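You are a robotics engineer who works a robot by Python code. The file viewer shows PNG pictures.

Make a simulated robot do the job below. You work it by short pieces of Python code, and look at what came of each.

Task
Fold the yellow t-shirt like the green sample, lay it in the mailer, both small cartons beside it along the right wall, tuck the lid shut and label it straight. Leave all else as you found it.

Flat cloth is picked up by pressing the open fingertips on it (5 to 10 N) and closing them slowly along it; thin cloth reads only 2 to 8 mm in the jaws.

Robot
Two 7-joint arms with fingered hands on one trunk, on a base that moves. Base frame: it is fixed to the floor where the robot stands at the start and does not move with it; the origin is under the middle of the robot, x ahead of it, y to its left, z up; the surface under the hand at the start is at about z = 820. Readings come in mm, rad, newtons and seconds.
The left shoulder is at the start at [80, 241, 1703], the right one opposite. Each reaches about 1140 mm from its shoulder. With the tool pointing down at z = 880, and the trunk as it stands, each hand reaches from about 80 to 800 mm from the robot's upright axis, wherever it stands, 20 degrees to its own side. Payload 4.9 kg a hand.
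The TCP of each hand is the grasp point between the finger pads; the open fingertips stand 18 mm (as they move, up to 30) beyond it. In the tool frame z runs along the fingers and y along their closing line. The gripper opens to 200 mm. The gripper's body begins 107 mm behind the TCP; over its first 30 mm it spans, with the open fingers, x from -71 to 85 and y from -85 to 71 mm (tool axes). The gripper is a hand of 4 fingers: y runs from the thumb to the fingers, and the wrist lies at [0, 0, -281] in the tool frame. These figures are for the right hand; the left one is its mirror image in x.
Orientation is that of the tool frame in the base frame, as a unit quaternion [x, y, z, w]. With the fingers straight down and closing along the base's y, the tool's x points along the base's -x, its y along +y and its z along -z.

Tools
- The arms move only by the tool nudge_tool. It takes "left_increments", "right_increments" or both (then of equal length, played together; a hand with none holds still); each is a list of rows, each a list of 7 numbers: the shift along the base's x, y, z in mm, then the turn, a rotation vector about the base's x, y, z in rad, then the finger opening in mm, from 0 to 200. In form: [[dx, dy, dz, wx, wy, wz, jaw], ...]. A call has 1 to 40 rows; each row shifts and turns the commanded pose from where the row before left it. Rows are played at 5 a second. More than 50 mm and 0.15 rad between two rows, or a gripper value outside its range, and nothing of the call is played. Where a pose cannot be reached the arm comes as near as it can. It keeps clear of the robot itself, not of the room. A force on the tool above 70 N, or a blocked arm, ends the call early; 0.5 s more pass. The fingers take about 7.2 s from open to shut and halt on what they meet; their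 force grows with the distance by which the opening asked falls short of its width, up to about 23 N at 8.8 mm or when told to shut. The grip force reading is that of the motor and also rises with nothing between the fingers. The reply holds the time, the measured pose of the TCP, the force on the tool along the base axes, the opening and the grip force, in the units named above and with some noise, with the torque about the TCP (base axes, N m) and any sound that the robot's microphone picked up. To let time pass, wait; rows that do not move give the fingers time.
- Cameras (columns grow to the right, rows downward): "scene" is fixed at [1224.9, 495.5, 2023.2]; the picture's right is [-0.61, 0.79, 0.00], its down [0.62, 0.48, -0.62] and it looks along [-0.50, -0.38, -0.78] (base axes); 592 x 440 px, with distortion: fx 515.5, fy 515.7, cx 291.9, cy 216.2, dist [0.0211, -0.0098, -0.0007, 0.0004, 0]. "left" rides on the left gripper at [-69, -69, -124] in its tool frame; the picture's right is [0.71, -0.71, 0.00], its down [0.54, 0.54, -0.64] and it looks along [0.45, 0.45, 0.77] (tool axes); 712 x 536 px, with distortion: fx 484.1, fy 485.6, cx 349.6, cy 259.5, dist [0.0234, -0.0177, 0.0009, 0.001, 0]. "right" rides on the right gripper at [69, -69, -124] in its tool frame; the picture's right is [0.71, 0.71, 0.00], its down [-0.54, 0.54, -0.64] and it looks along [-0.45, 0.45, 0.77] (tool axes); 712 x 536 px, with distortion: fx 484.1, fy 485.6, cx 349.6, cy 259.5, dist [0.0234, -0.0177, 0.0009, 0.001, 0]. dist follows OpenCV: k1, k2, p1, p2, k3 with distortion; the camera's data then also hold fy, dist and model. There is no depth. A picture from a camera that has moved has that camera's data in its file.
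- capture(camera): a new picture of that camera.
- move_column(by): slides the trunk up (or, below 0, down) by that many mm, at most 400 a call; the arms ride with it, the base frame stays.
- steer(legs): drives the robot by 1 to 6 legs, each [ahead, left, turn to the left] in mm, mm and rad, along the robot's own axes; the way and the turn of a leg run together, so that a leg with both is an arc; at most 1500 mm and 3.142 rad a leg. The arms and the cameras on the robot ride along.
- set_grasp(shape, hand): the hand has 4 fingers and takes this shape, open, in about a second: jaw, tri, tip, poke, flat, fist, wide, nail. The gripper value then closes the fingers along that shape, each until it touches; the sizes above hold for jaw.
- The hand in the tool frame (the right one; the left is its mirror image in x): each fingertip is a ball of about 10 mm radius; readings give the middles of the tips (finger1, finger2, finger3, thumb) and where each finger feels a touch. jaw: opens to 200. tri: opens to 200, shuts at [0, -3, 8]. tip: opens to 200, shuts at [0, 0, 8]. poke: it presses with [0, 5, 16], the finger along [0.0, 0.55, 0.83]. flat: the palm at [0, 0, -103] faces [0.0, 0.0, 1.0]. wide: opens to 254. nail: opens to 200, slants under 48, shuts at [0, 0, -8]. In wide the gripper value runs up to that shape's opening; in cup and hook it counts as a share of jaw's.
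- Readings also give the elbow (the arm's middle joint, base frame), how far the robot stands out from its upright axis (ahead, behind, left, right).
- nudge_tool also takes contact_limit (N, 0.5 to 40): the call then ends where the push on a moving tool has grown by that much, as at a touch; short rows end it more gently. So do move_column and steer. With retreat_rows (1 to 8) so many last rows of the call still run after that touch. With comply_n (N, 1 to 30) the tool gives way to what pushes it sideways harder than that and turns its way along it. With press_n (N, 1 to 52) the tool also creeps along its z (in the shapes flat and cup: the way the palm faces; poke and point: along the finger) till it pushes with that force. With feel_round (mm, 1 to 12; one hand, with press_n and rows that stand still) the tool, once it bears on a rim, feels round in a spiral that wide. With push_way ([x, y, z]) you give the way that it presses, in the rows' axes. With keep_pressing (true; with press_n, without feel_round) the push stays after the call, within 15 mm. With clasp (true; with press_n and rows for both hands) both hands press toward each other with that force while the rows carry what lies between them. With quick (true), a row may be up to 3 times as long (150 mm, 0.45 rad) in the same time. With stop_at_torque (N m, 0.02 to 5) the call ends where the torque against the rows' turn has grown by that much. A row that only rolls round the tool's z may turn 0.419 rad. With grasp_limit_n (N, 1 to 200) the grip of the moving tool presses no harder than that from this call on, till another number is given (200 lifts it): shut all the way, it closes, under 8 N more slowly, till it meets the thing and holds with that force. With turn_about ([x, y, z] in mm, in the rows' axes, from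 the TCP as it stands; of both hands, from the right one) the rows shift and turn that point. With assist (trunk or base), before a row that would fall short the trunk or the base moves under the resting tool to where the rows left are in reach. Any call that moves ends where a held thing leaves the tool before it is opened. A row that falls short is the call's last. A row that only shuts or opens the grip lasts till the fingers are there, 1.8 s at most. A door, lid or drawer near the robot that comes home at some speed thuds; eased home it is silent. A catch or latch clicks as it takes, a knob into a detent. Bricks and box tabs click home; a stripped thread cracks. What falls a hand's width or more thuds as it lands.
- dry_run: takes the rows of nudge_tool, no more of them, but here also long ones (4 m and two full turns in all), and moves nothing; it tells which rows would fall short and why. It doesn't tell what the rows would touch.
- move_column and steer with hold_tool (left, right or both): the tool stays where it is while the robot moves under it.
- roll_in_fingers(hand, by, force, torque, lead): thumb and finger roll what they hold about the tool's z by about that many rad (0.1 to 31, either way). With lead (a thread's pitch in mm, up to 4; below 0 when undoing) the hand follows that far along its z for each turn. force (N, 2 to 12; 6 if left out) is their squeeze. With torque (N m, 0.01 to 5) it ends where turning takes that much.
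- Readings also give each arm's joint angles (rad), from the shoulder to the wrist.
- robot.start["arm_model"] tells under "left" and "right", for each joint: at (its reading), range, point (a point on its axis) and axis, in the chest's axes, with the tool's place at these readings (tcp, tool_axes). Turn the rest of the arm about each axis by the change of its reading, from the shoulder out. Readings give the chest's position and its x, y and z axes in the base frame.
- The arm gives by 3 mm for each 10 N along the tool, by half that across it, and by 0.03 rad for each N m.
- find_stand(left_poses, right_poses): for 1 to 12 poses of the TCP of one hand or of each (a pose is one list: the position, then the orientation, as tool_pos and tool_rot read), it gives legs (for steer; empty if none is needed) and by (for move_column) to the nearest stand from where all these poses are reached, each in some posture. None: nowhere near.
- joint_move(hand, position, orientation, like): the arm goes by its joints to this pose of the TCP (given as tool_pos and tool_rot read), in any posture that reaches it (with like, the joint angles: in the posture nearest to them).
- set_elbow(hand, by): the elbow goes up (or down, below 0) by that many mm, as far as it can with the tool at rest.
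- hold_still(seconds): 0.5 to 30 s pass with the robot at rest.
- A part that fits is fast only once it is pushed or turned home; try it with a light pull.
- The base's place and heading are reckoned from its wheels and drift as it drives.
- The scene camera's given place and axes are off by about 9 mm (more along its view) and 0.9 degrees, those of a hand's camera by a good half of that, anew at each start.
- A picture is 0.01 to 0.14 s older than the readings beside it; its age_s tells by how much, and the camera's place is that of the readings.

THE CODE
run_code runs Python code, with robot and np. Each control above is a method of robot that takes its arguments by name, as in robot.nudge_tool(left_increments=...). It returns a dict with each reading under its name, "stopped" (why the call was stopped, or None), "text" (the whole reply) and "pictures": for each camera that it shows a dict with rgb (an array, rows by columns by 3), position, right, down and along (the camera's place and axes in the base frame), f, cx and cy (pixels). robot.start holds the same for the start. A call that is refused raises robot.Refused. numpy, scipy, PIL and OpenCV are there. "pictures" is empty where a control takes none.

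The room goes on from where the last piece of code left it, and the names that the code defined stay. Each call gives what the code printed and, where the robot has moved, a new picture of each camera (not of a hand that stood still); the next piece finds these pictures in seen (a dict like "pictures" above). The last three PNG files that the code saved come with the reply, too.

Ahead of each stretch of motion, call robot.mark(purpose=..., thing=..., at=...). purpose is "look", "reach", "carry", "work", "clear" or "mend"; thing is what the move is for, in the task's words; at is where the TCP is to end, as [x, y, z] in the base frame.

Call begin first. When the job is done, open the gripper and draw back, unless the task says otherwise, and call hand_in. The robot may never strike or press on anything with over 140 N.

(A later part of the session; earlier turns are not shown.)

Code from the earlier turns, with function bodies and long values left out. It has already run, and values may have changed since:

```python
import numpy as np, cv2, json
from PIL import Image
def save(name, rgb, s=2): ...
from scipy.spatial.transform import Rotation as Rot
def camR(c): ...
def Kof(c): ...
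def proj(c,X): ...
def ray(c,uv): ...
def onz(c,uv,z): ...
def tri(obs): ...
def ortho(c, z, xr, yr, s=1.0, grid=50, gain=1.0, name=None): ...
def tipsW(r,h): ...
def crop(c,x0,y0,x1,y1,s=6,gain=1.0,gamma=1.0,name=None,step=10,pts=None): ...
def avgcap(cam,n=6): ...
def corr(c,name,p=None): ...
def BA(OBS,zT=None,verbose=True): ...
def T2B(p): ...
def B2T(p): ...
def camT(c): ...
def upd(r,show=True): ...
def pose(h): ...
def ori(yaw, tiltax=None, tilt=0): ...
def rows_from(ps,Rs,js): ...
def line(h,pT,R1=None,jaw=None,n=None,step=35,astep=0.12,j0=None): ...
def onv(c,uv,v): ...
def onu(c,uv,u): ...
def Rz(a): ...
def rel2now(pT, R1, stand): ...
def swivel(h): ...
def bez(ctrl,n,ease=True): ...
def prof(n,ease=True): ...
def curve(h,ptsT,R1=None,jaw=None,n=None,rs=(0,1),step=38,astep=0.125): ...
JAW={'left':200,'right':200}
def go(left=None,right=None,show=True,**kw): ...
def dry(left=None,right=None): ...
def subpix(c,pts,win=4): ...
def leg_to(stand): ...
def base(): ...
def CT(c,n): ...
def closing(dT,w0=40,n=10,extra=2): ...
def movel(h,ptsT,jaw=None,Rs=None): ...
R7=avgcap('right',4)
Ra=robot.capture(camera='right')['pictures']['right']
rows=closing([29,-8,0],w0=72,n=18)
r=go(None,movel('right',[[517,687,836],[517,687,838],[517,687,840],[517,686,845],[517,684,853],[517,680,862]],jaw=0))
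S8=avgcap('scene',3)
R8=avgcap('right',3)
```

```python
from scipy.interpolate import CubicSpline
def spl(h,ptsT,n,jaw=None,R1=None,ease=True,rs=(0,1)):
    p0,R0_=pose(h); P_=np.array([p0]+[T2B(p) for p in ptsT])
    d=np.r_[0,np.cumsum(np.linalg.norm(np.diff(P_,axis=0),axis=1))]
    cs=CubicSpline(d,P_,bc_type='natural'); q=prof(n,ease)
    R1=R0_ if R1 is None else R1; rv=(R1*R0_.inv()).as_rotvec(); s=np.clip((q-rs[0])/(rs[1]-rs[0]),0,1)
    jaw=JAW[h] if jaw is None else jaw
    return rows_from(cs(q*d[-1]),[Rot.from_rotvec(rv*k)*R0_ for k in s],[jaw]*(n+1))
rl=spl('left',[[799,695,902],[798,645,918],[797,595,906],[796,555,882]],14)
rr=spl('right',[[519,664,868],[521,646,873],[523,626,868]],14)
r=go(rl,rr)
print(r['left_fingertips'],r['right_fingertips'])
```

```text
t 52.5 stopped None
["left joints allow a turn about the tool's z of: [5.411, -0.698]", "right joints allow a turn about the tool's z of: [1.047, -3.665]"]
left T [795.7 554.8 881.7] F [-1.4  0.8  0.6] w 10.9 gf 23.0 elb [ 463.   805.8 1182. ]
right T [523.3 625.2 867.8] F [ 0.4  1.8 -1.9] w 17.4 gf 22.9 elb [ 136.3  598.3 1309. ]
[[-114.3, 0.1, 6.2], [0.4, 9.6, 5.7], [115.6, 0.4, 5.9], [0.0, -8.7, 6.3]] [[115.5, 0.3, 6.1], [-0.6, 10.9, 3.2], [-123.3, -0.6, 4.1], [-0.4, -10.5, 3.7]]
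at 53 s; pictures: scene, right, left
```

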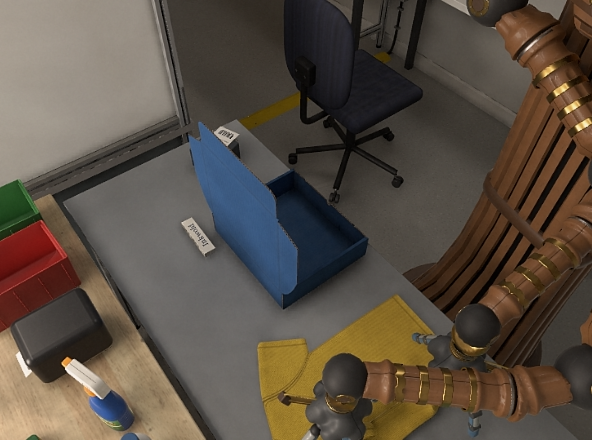

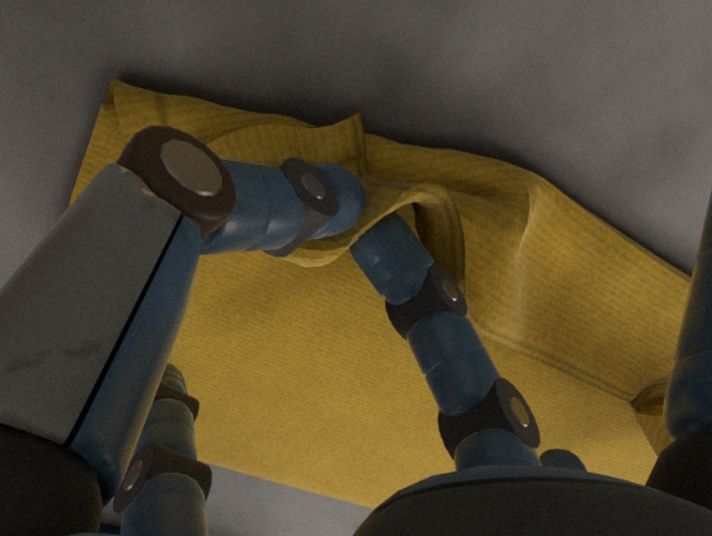

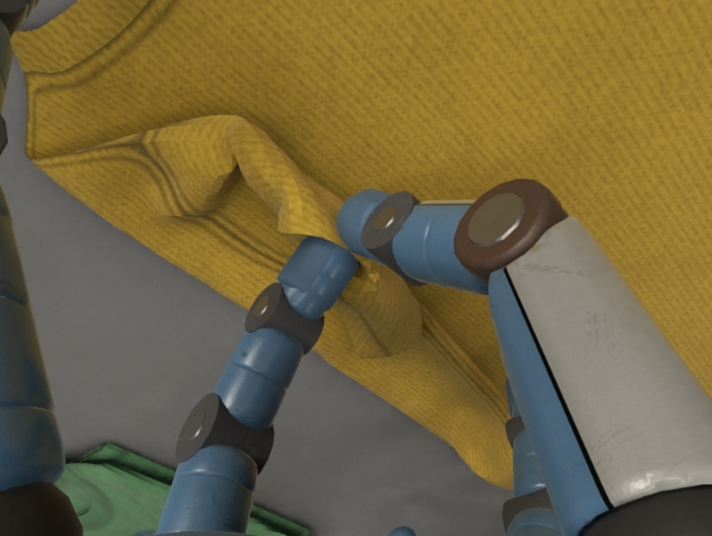

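```python
def both(zz=826,xr=(380,960),yr=(400,800),s=2,cams=('left','right'),gain=1.3):
    out={}
    ims=[]
    for h in cams:
        c=avgcap(h,3); out[h]=c
        ims.append(ortho(CT(c,h),zz,xr,yr,s,gain=gain,grid=20))
    Image.fromarray(np.concatenate(ims,1)).save('o1.png')
    return out
C9=both(828)
crop(C9['right'],60,60,712,450,2,gain=1.6,gamma=.85,name='c2.png',step=50);
```

```text
at 53 s; pictures: o1.png, c2.png
```

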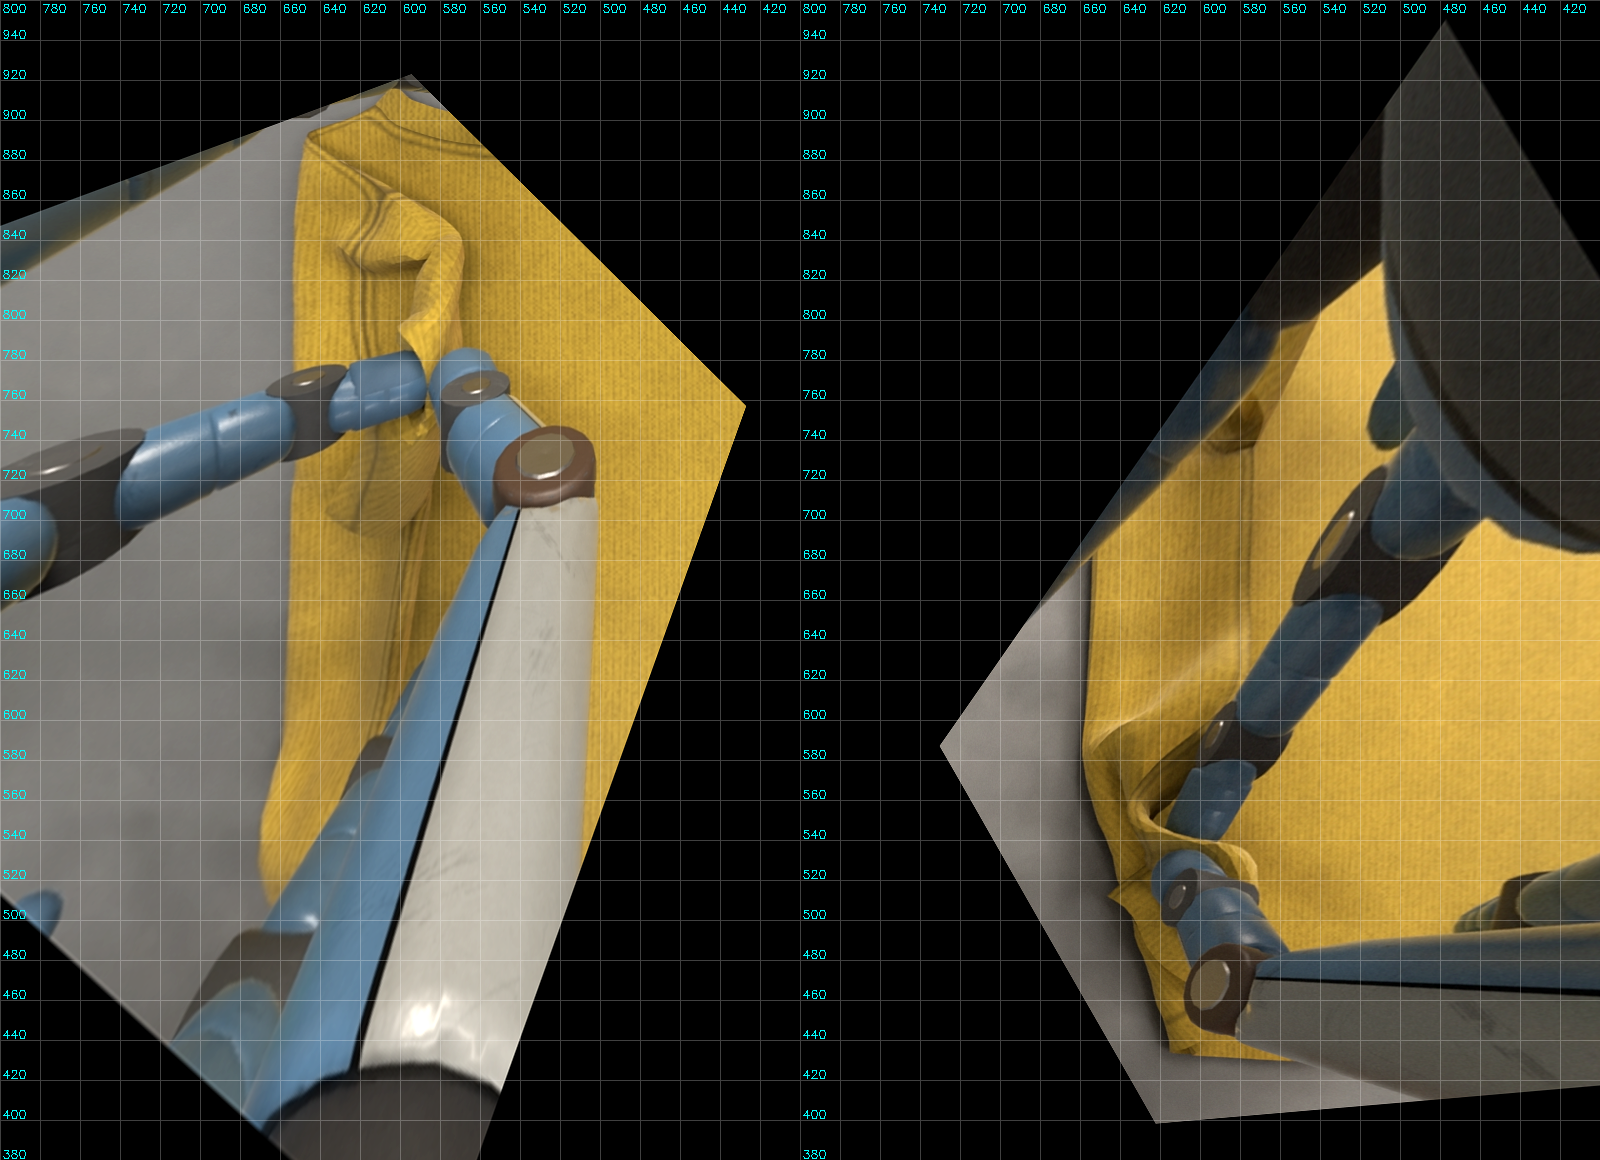

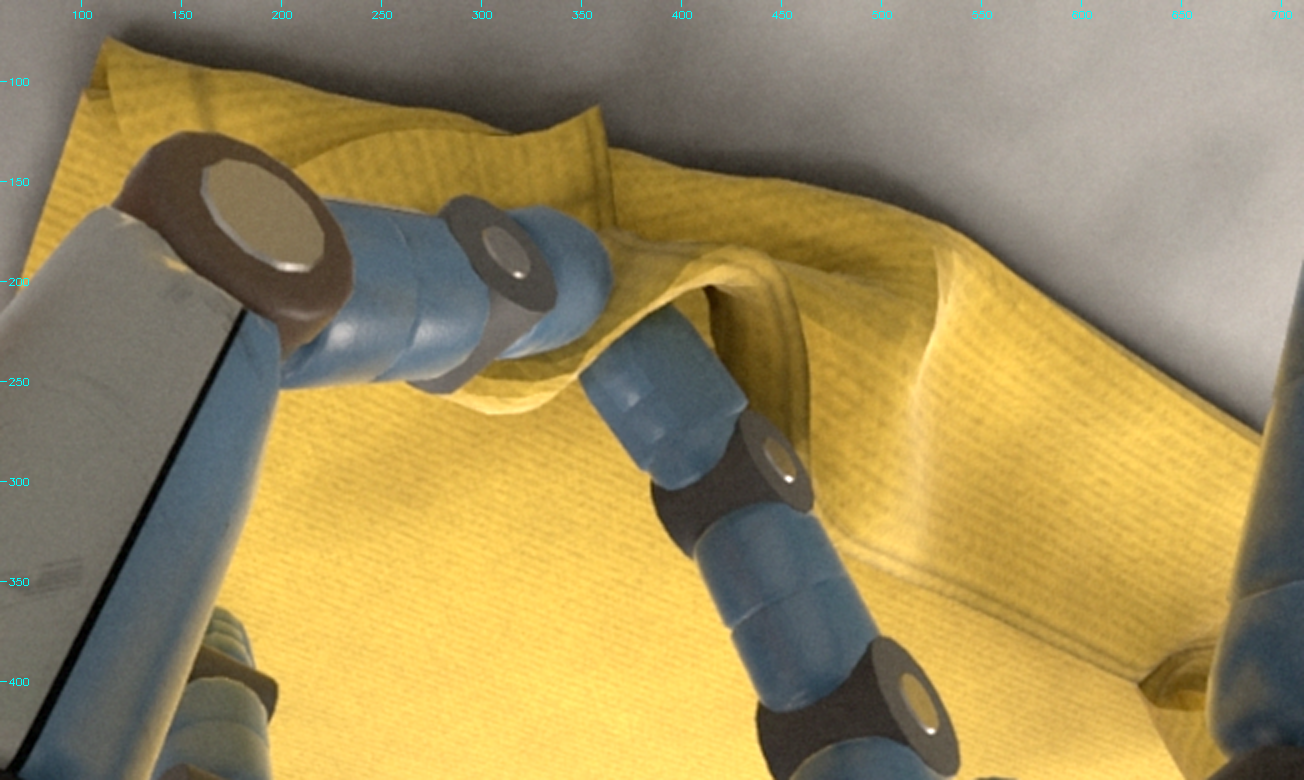

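```python
rl=movel('left',[[795,547,876],[794,539,870],[793,531,865],[792,524,861],[792,520,859]])
rr=movel('right',[[521,627,868],[519,628,868],[517,629,868],[515,630,868],[514,630,868]])
r=go(rl,rr,show=False)
pts=[[514-3*i,630,868] for i in range(1,10)]
r=go(None,movel('right',pts,jaw=[20,26,32,38,44,50,56,62,68]))
print(r['right_fingertips'])
```

```text
t 56.5 stopped None
["right joints allow a turn about the tool's z of: [1.396, -3.84]"]
left T [791.6 519.8 859.9] F [-0.3  1.4  1.2] w 10.9 gf 22.4 elb [ 469.7  782.8 1177. ]
right T [486.6 630.1 868.5] F [-1.9  1.9 -1.3] w 67.1 gf 0.1 elb [ 100.9  603.9 1313. ]
[[146.1, -0.1, -13.2], [-0.5, 43.0, 7.6], [-146.1, 0.2, -13.1], [-0.3, -43.1, 7.8]]
at 57 s; pictures: scene, right, left
```

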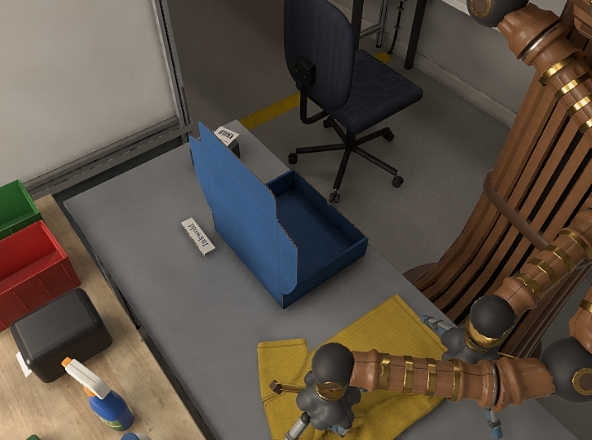

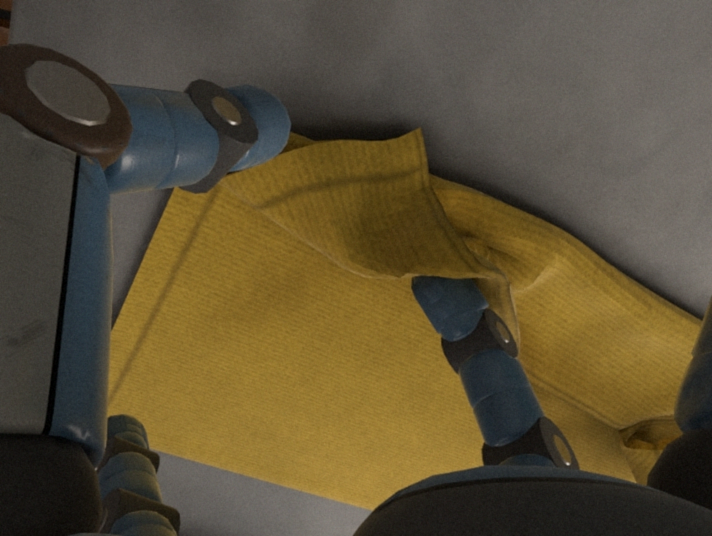

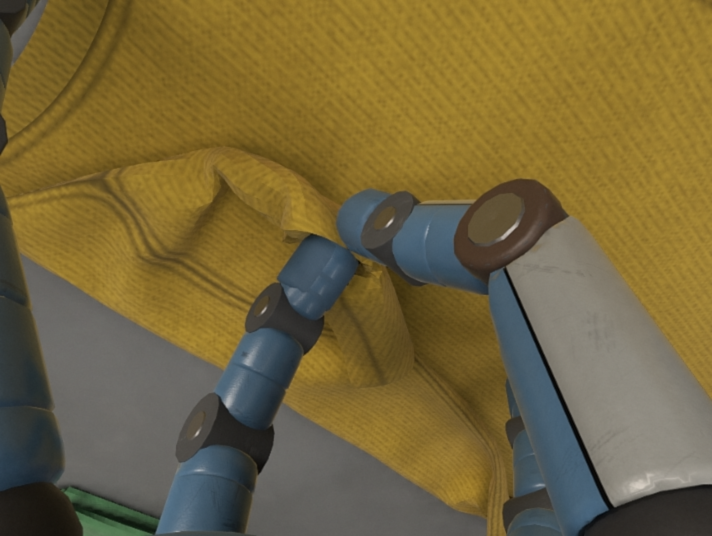

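```python
r=go(None,spl('right',[[482,605,866],[476,575,864],[472,545,868]],10,jaw=68))
C10=both(828,xr=(380,760),yr=(440,760),s=3,cams=('right',),gain=1.5)
```

```text
t 58.9 stopped None
["right joints allow a turn about the tool's z of: [1.047, -0.524]"]
left T [791.6 519.7 859.6] F [-0.4  1.6  1.3] w 10.9 gf 23.2 elb [ 469.7  782.8 1176. ]
right T [472.4 545.1 866.9] F [-1.   0.3 -1.6] w 67.1 gf 0.1 elb [  88.3  600.8 1305. ]
at 59 s; pictures: scene, right, o1.png
```

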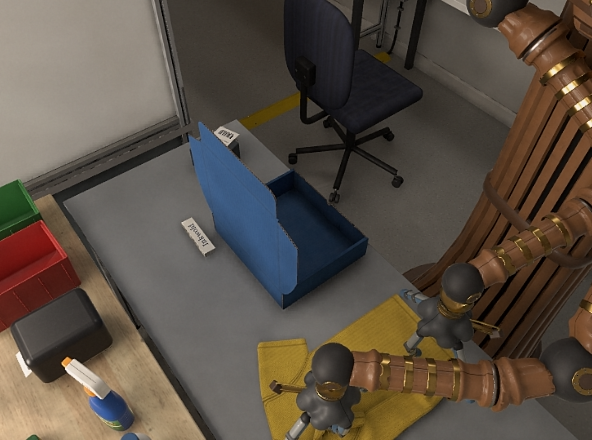

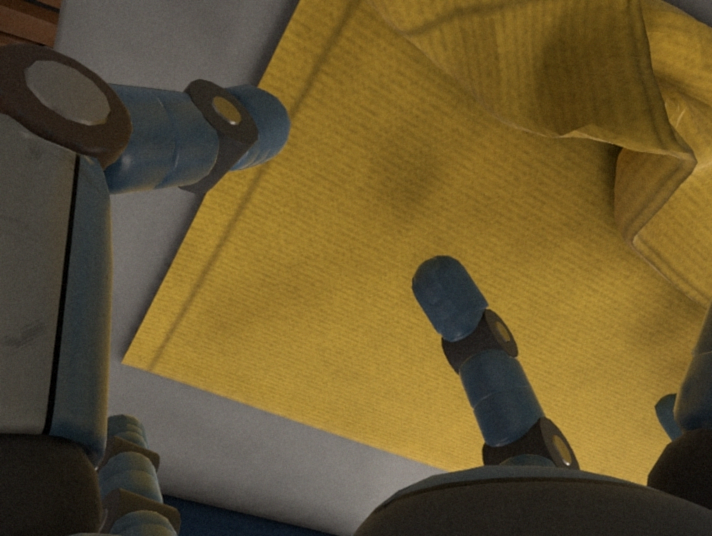

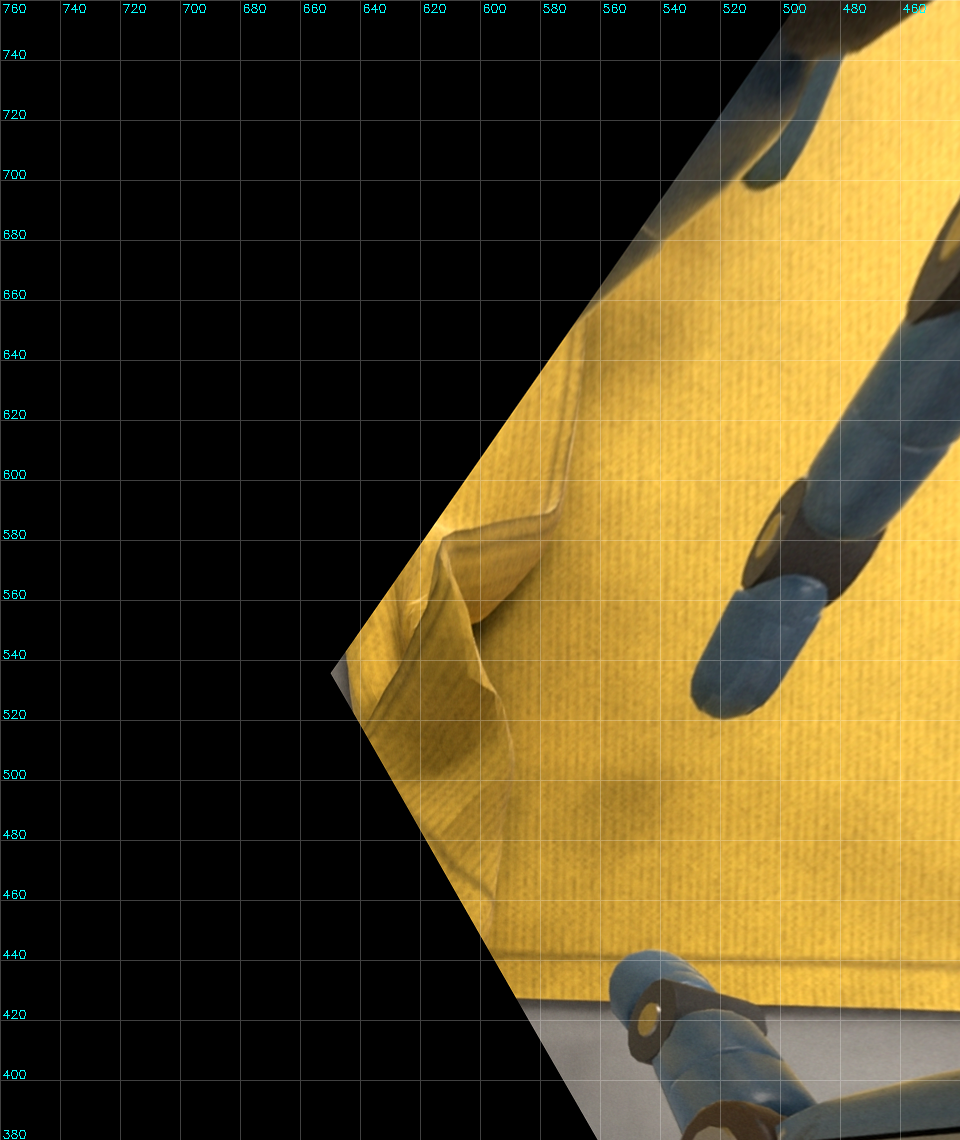

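```python
robot.mark(purpose='clear',thing='yellow t-shirt, left sleeve',at=T2B([800,440,980]).tolist())
pts=[[792,517,856],[792,513,854],[792,509,852],[792,505,851],[792,500,850],[792,490,850],[792,478,850],[792,466,851],[792,454,855],[793,444,868],[795,440,895],[798,440,930],[800,440,965],[800,440,985]]
r=go(movel('left',pts,jaw=[16,22,28,34,40,46,52,58,60,60,60,60,60,60]))
C11=both(828,xr=(380,960),yr=(380,760),s=2.2,cams=('left',),gain=1.4)
```

```text
t 62.2 stopped None
["left joints allow a turn about the tool's z of: [5.585, -0.698]"]
left T [799.9 440.5 984.4] F [-2.6  0.7 -0.7] w 60.3 gf 0.0 elb [ 519.8  746.7 1226. ]
right T [472.6 544.8 867.6] F [-1.1  2.3 -1.5] w 67.1 gf 0.1 elb [  88.3  600.8 1305. ]
at 62 s; pictures: scene, left, o1.png
```

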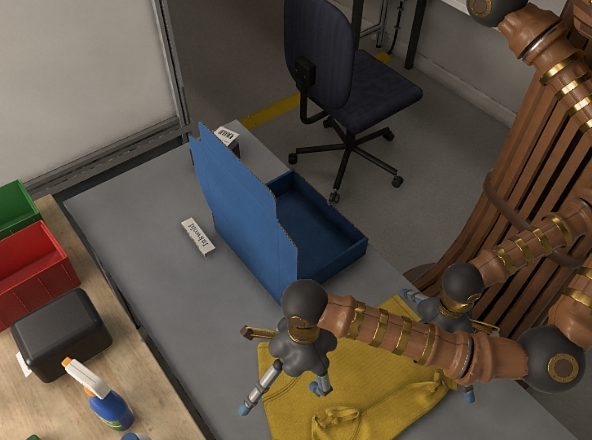

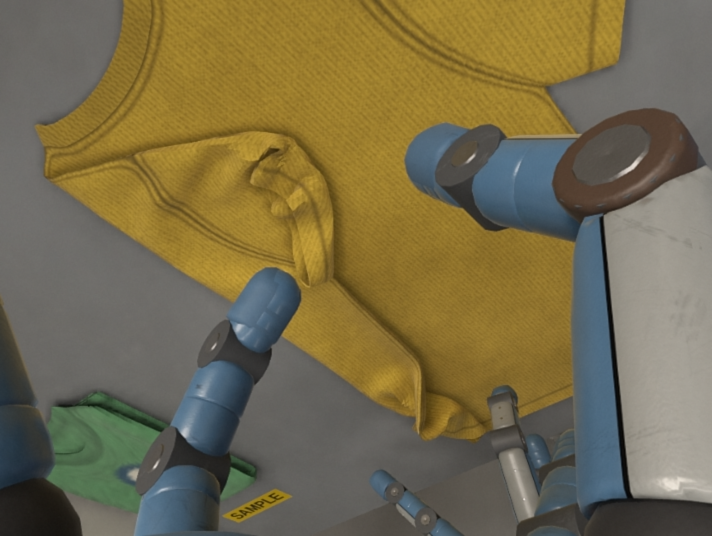

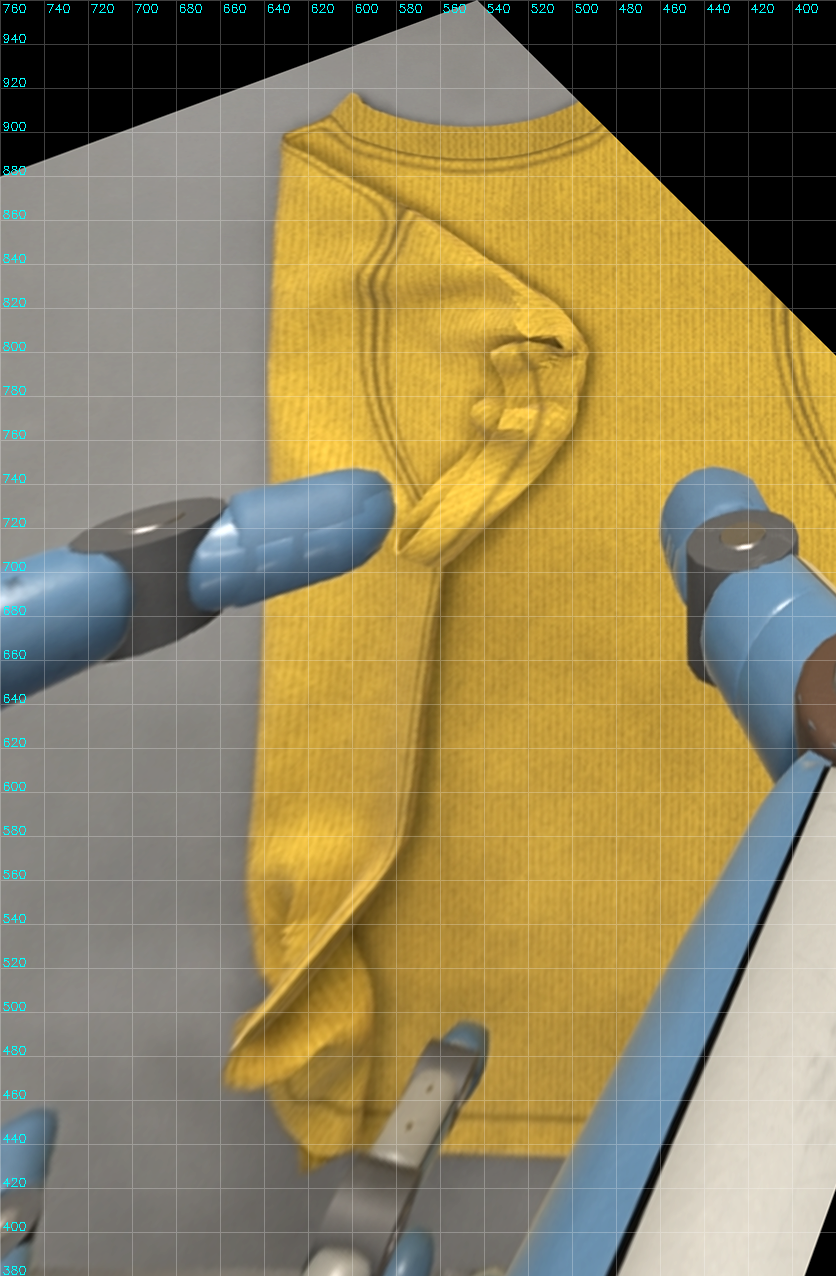

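```python
S11=avgcap('scene',6); L11=C11['left']
crop(S11,290,350,480,440,8,gain=1.5,name='c1.png')
crop(L11,360,320,540,460,7,gain=1.6,name='c2.png')
crop(L11,200,110,370,310,6,gain=1.4,name='c3.png');
```

```text
at 62 s; pictures: c1.png, c2.png, c3.png
```

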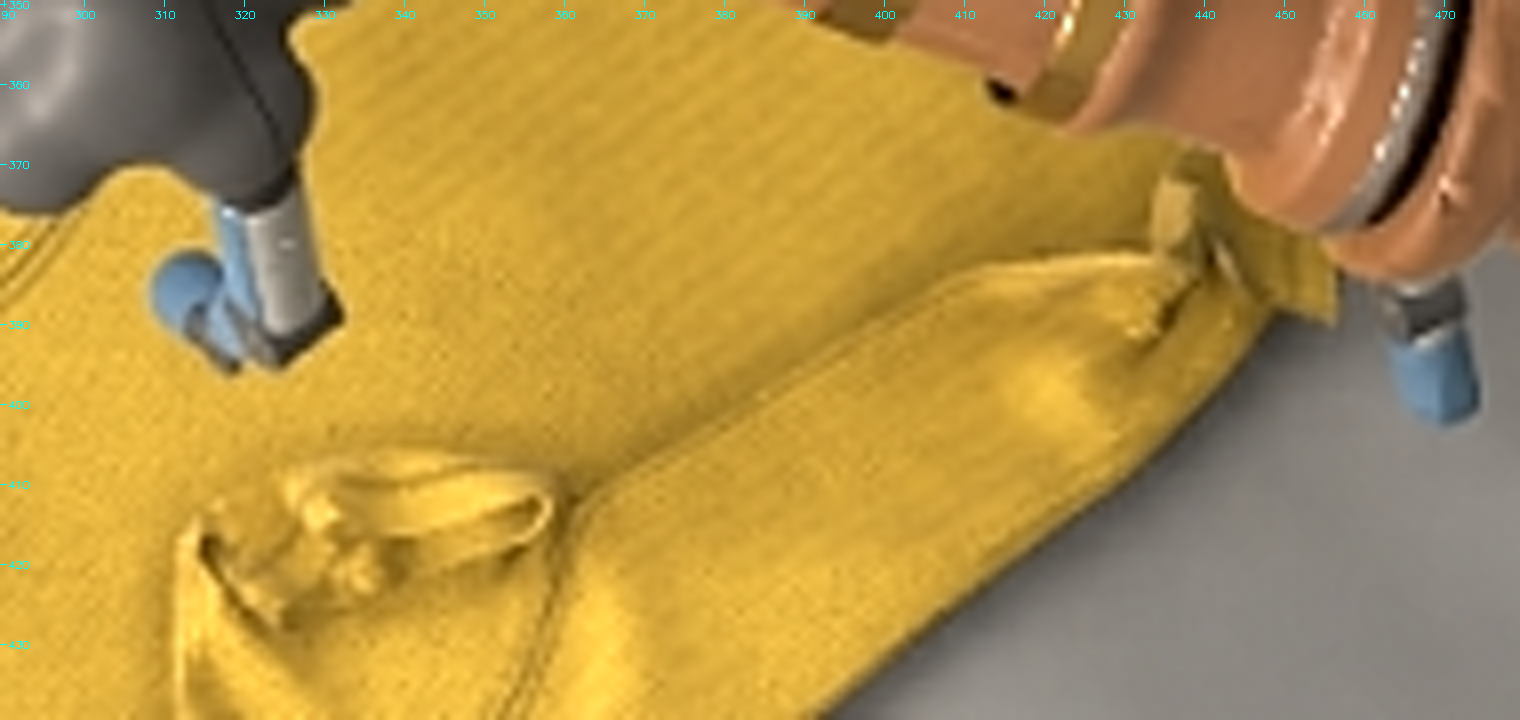

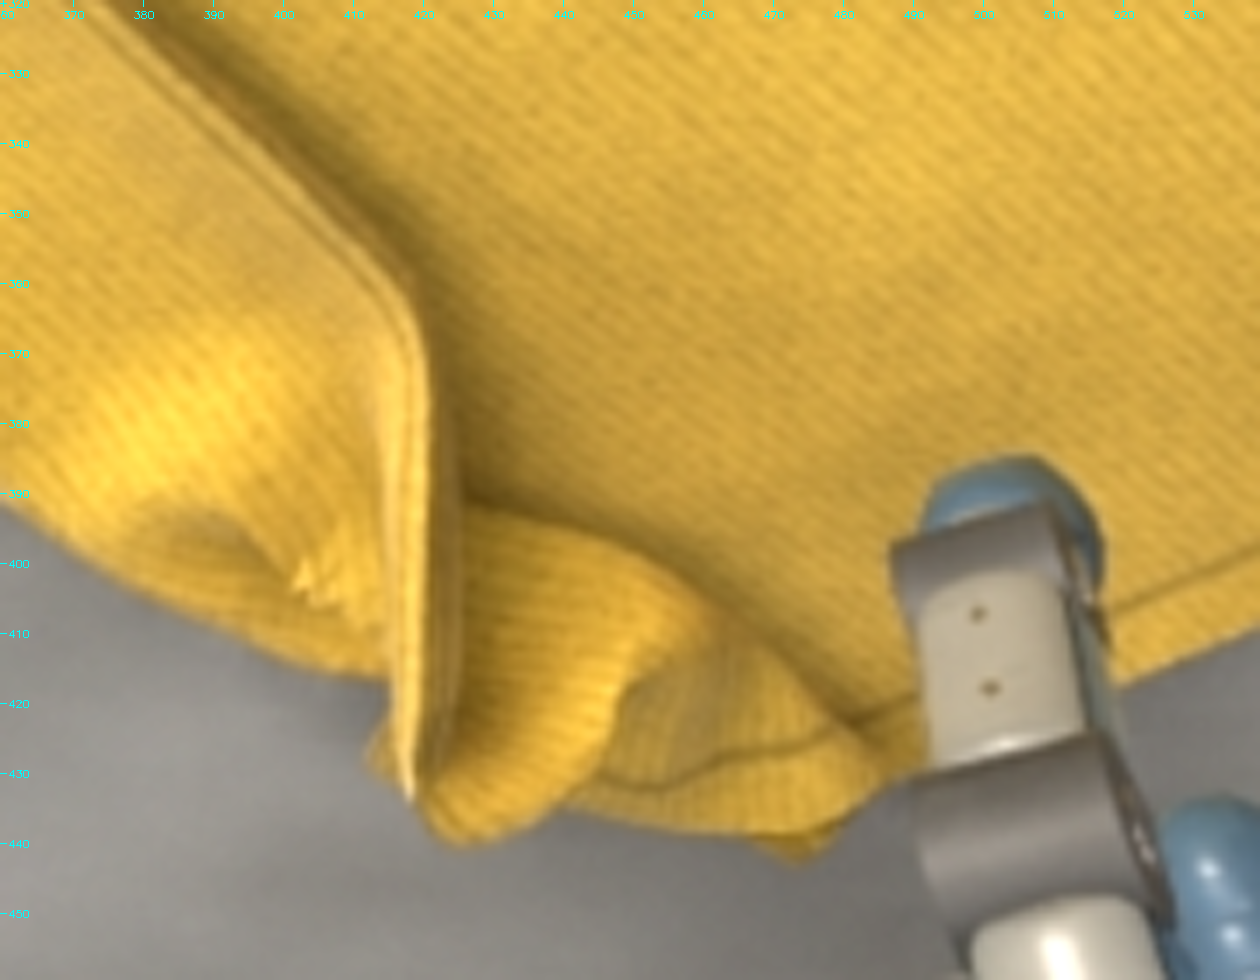

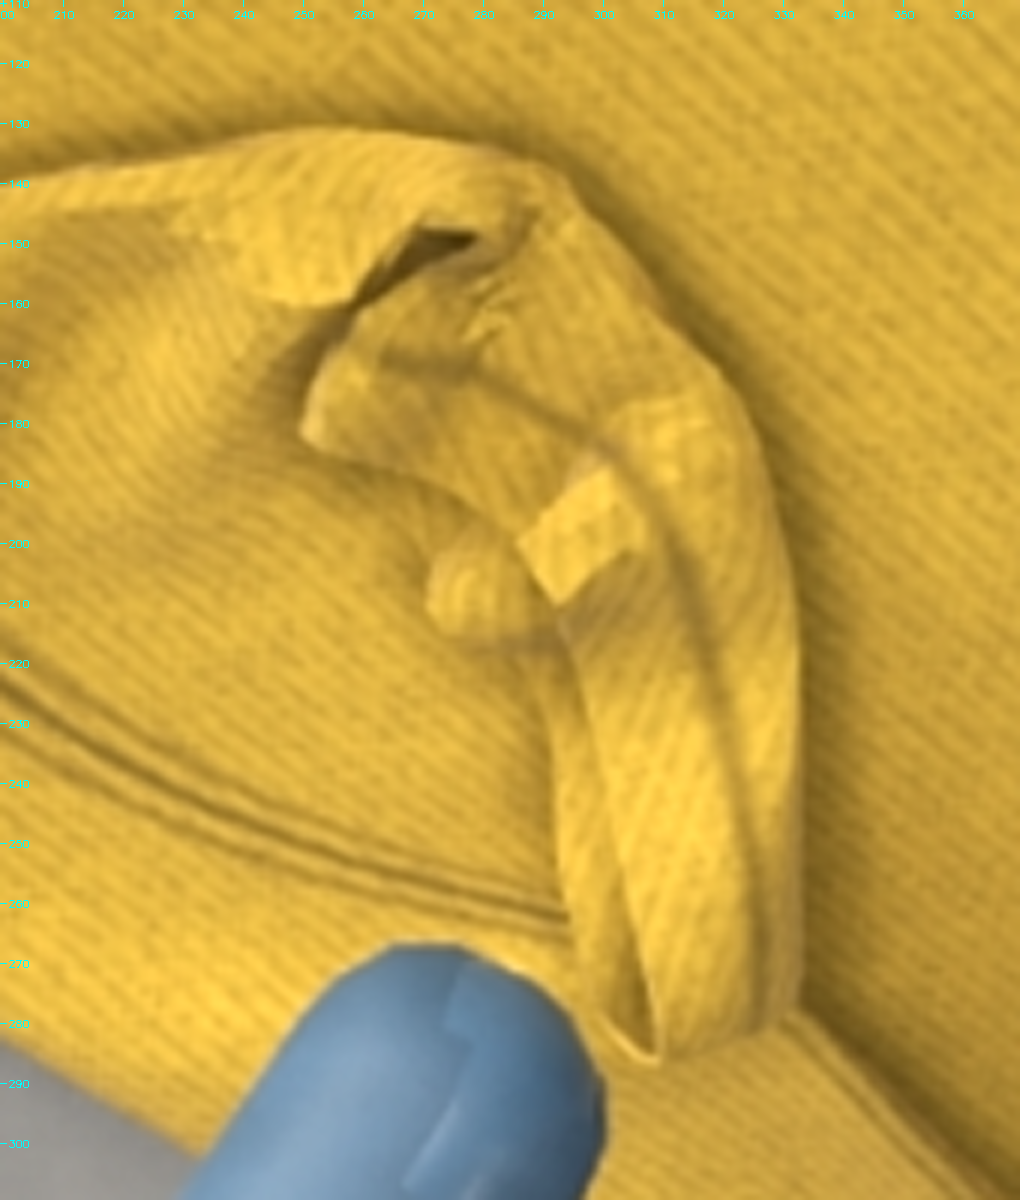

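```python
Lc,Sc,Rc=CT(L11,'left'),CT(S11,'scene'),CT(C10['right'],'right')
print('peak',tri([(Lc,(418,434)),(Rc,(692,157))]),tri([(Lc,(418,434)),(Sc,(438,384))]))
print('seam bend',tri([(Lc,(419,366)),(Rc,(632,242))]),tri([(Lc,(419,366)),(Sc,(410,384))]))
print('cuff tip',tri([(Lc,(249.5,181.5)),(Sc,(324.5,427))]),'cuff low',tri([(Lc,(309,286)),(Sc,(358.5,413))]),'bump',tri([(Lc,(292.5,209.5)),(Sc,(331,416))]))
print('hem end',tri([(Lc,(474,443)),(Sc,(456,390))]))
for z in (830,840,850,860): print(z,'tip L',onz(Lc,[(412,428)],z),'S',onz(Sc,[(446,385),(441,379),(436,372)],z).tolist(), 'crook L',onz(Lc,[(428,440),(448,417)],z).tolist())
crop(C10['right'],340,0,712,280,4,gain=1.7,name='c1.png',step=20);
```

```text
peak (array([538.7, 615.3, 868.7]), [1.1, 1.1]) (array([533.4, 620.3, 862.8]), [2.1, 2.1])
seam bend (array([580.8, 576. , 836.9]), [1.8, 1.8]) (array([574.7, 577.6, 832.1]), [0.5, 0.5])
cuff tip (array([801.7, 531.4, 837.4]), [1.1, 1.1]) cuff low (array([724.6, 558.2, 856. ]), [0.3, 0.3]) bump (array([773.7, 523.1, 845.4]), [1.5, 1.5])
hem end (array([472.7, 630. , 832.3]), [31.8, 31.8])
830 tip L [[498.7 650.6 830. ]] S [[506.9, 630.3, 830.0], [505.4, 613.2, 830.0], [502.0, 594.0, 830.0]] crook L [[469.0, 653.3, 830.0], [489.2, 610.8, 830.0]]
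840 tip L [[512.  640.5 840. ]] S [[511.6, 631.6, 840.0], [510.1, 614.5, 840.0], [506.7, 595.6, 840.0]] crook L [[483.3, 643.1, 840.0], [502.8, 602.1, 840.0]]
850 tip L [[525.3 630.4 850. ]] S [[516.3, 632.8, 850.0], [514.8, 615.9, 850.0], [511.4, 597.1, 850.0]] crook L [[497.7, 632.9, 850.0], [516.4, 593.5, 850.0]]
860 tip L [[538.6 620.3 860. ]] S [[521.0, 634.0, 860.0], [519.5, 617.3, 860.0], [516.2, 598.6, 860.0]] crook L [[512.0, 622.7, 860.0], [530.1, 584.8, 860.0]]
at 62 s; pictures: c1.png
```

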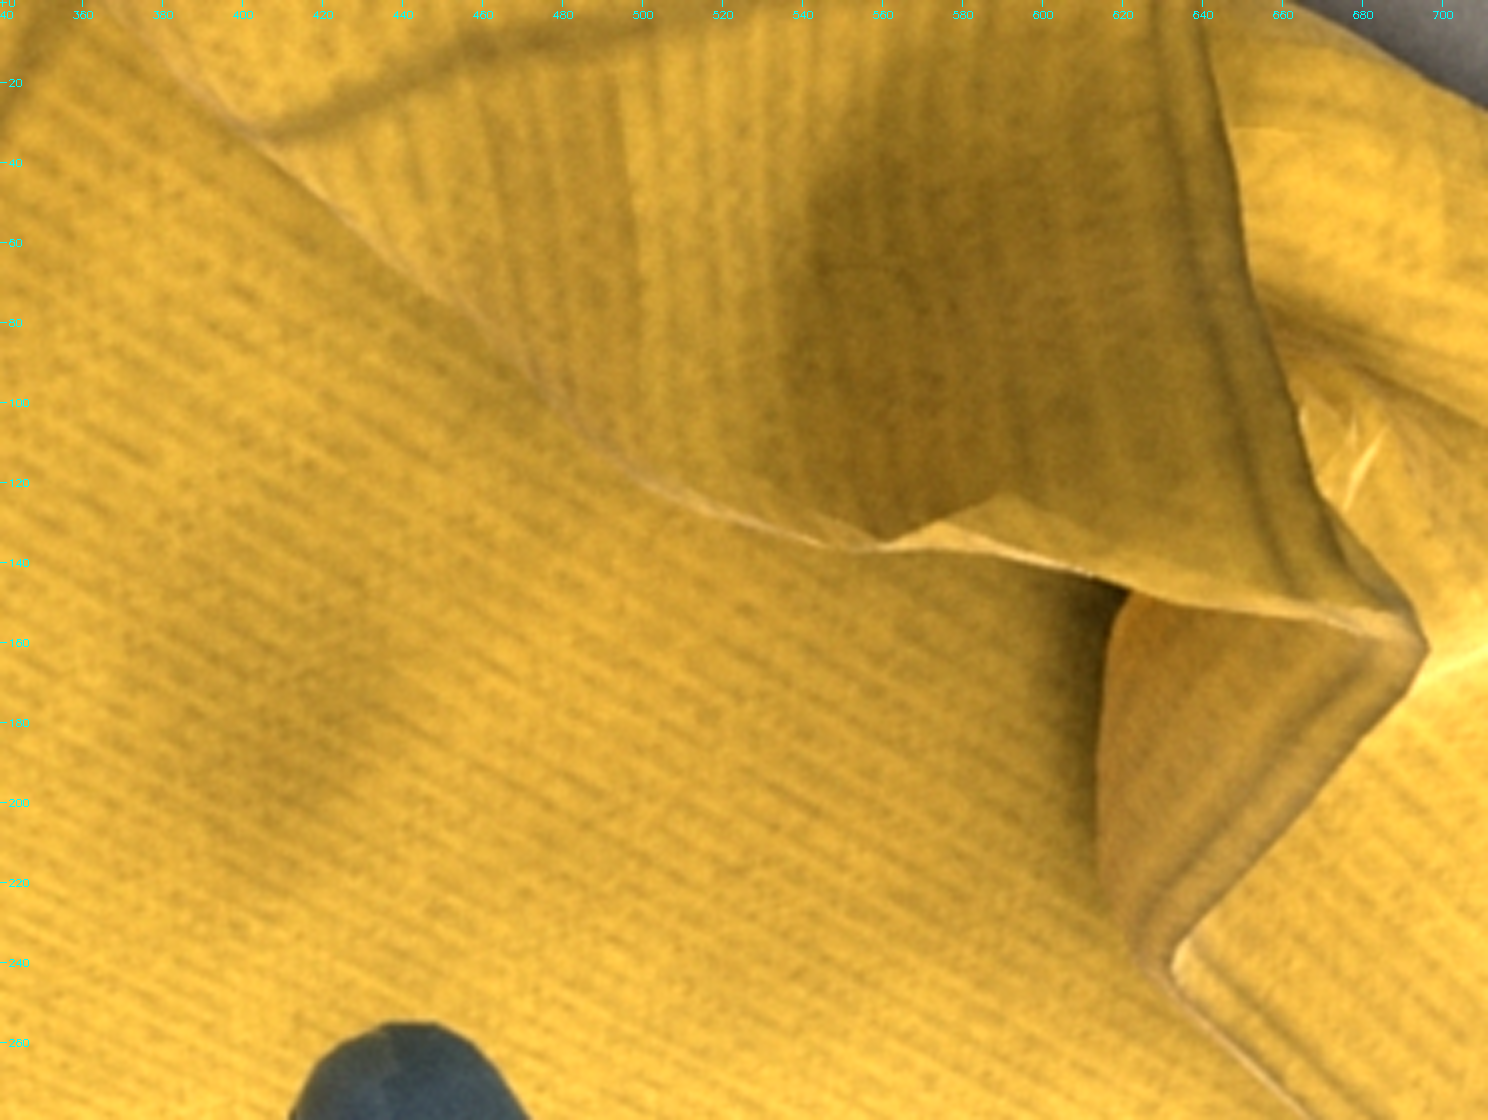

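```python
robot.mark(purpose='mend',thing='yellow t-shirt, left hem corner and cuff',at=T2B([475,625,905]).tolist())
rl=curve('left',[[785,560,925]],n=8,jaw=60); rr=curve('right',[[472,560,905],[475,625,905]],n=8,jaw=60)
dry(rl,rr)
r=go(rl,rr)
C12=both(835,xr=(400,860),yr=(440,720),s=2.8,gain=1.5)
crop(C12['right'],250,0,712,330,3,gain=1.7,name='c1.png',step=20);
```

```text
every row is in reach
left fingertips at the last pose, as now bent (base frame): [[1038.0, 320.0, 939.0], [906.0, 394.0, 918.0], [755.0, 390.0, 938.0], [887.0, 316.0, 917.0]]
right fingertips at the last pose, as now bent (base frame): [[681.0, 621.0, 918.0], [648.0, 472.0, 897.0], [540.0, 365.0, 918.0], [573.0, 514.0, 897.0]]
t 64.4 stopped None
["left joints allow a turn about the tool's z of: [5.585, -0.698]", "right joints allow a turn about the tool's z of: [1.047, -0.873]"]
left T [785.6 560.  925.3] F [-1.   0.4  0.4] w 60.3 gf 0.1 elb [ 462.   822.1 1188. ]
right T [474.9 625.1 905.4] F [-0.4  0.9 -2.3] w 60.8 gf 0.1 elb [  82.5  611.7 1333. ]
at 64 s; pictures: scene, right, left, o1.png, c1.png
```

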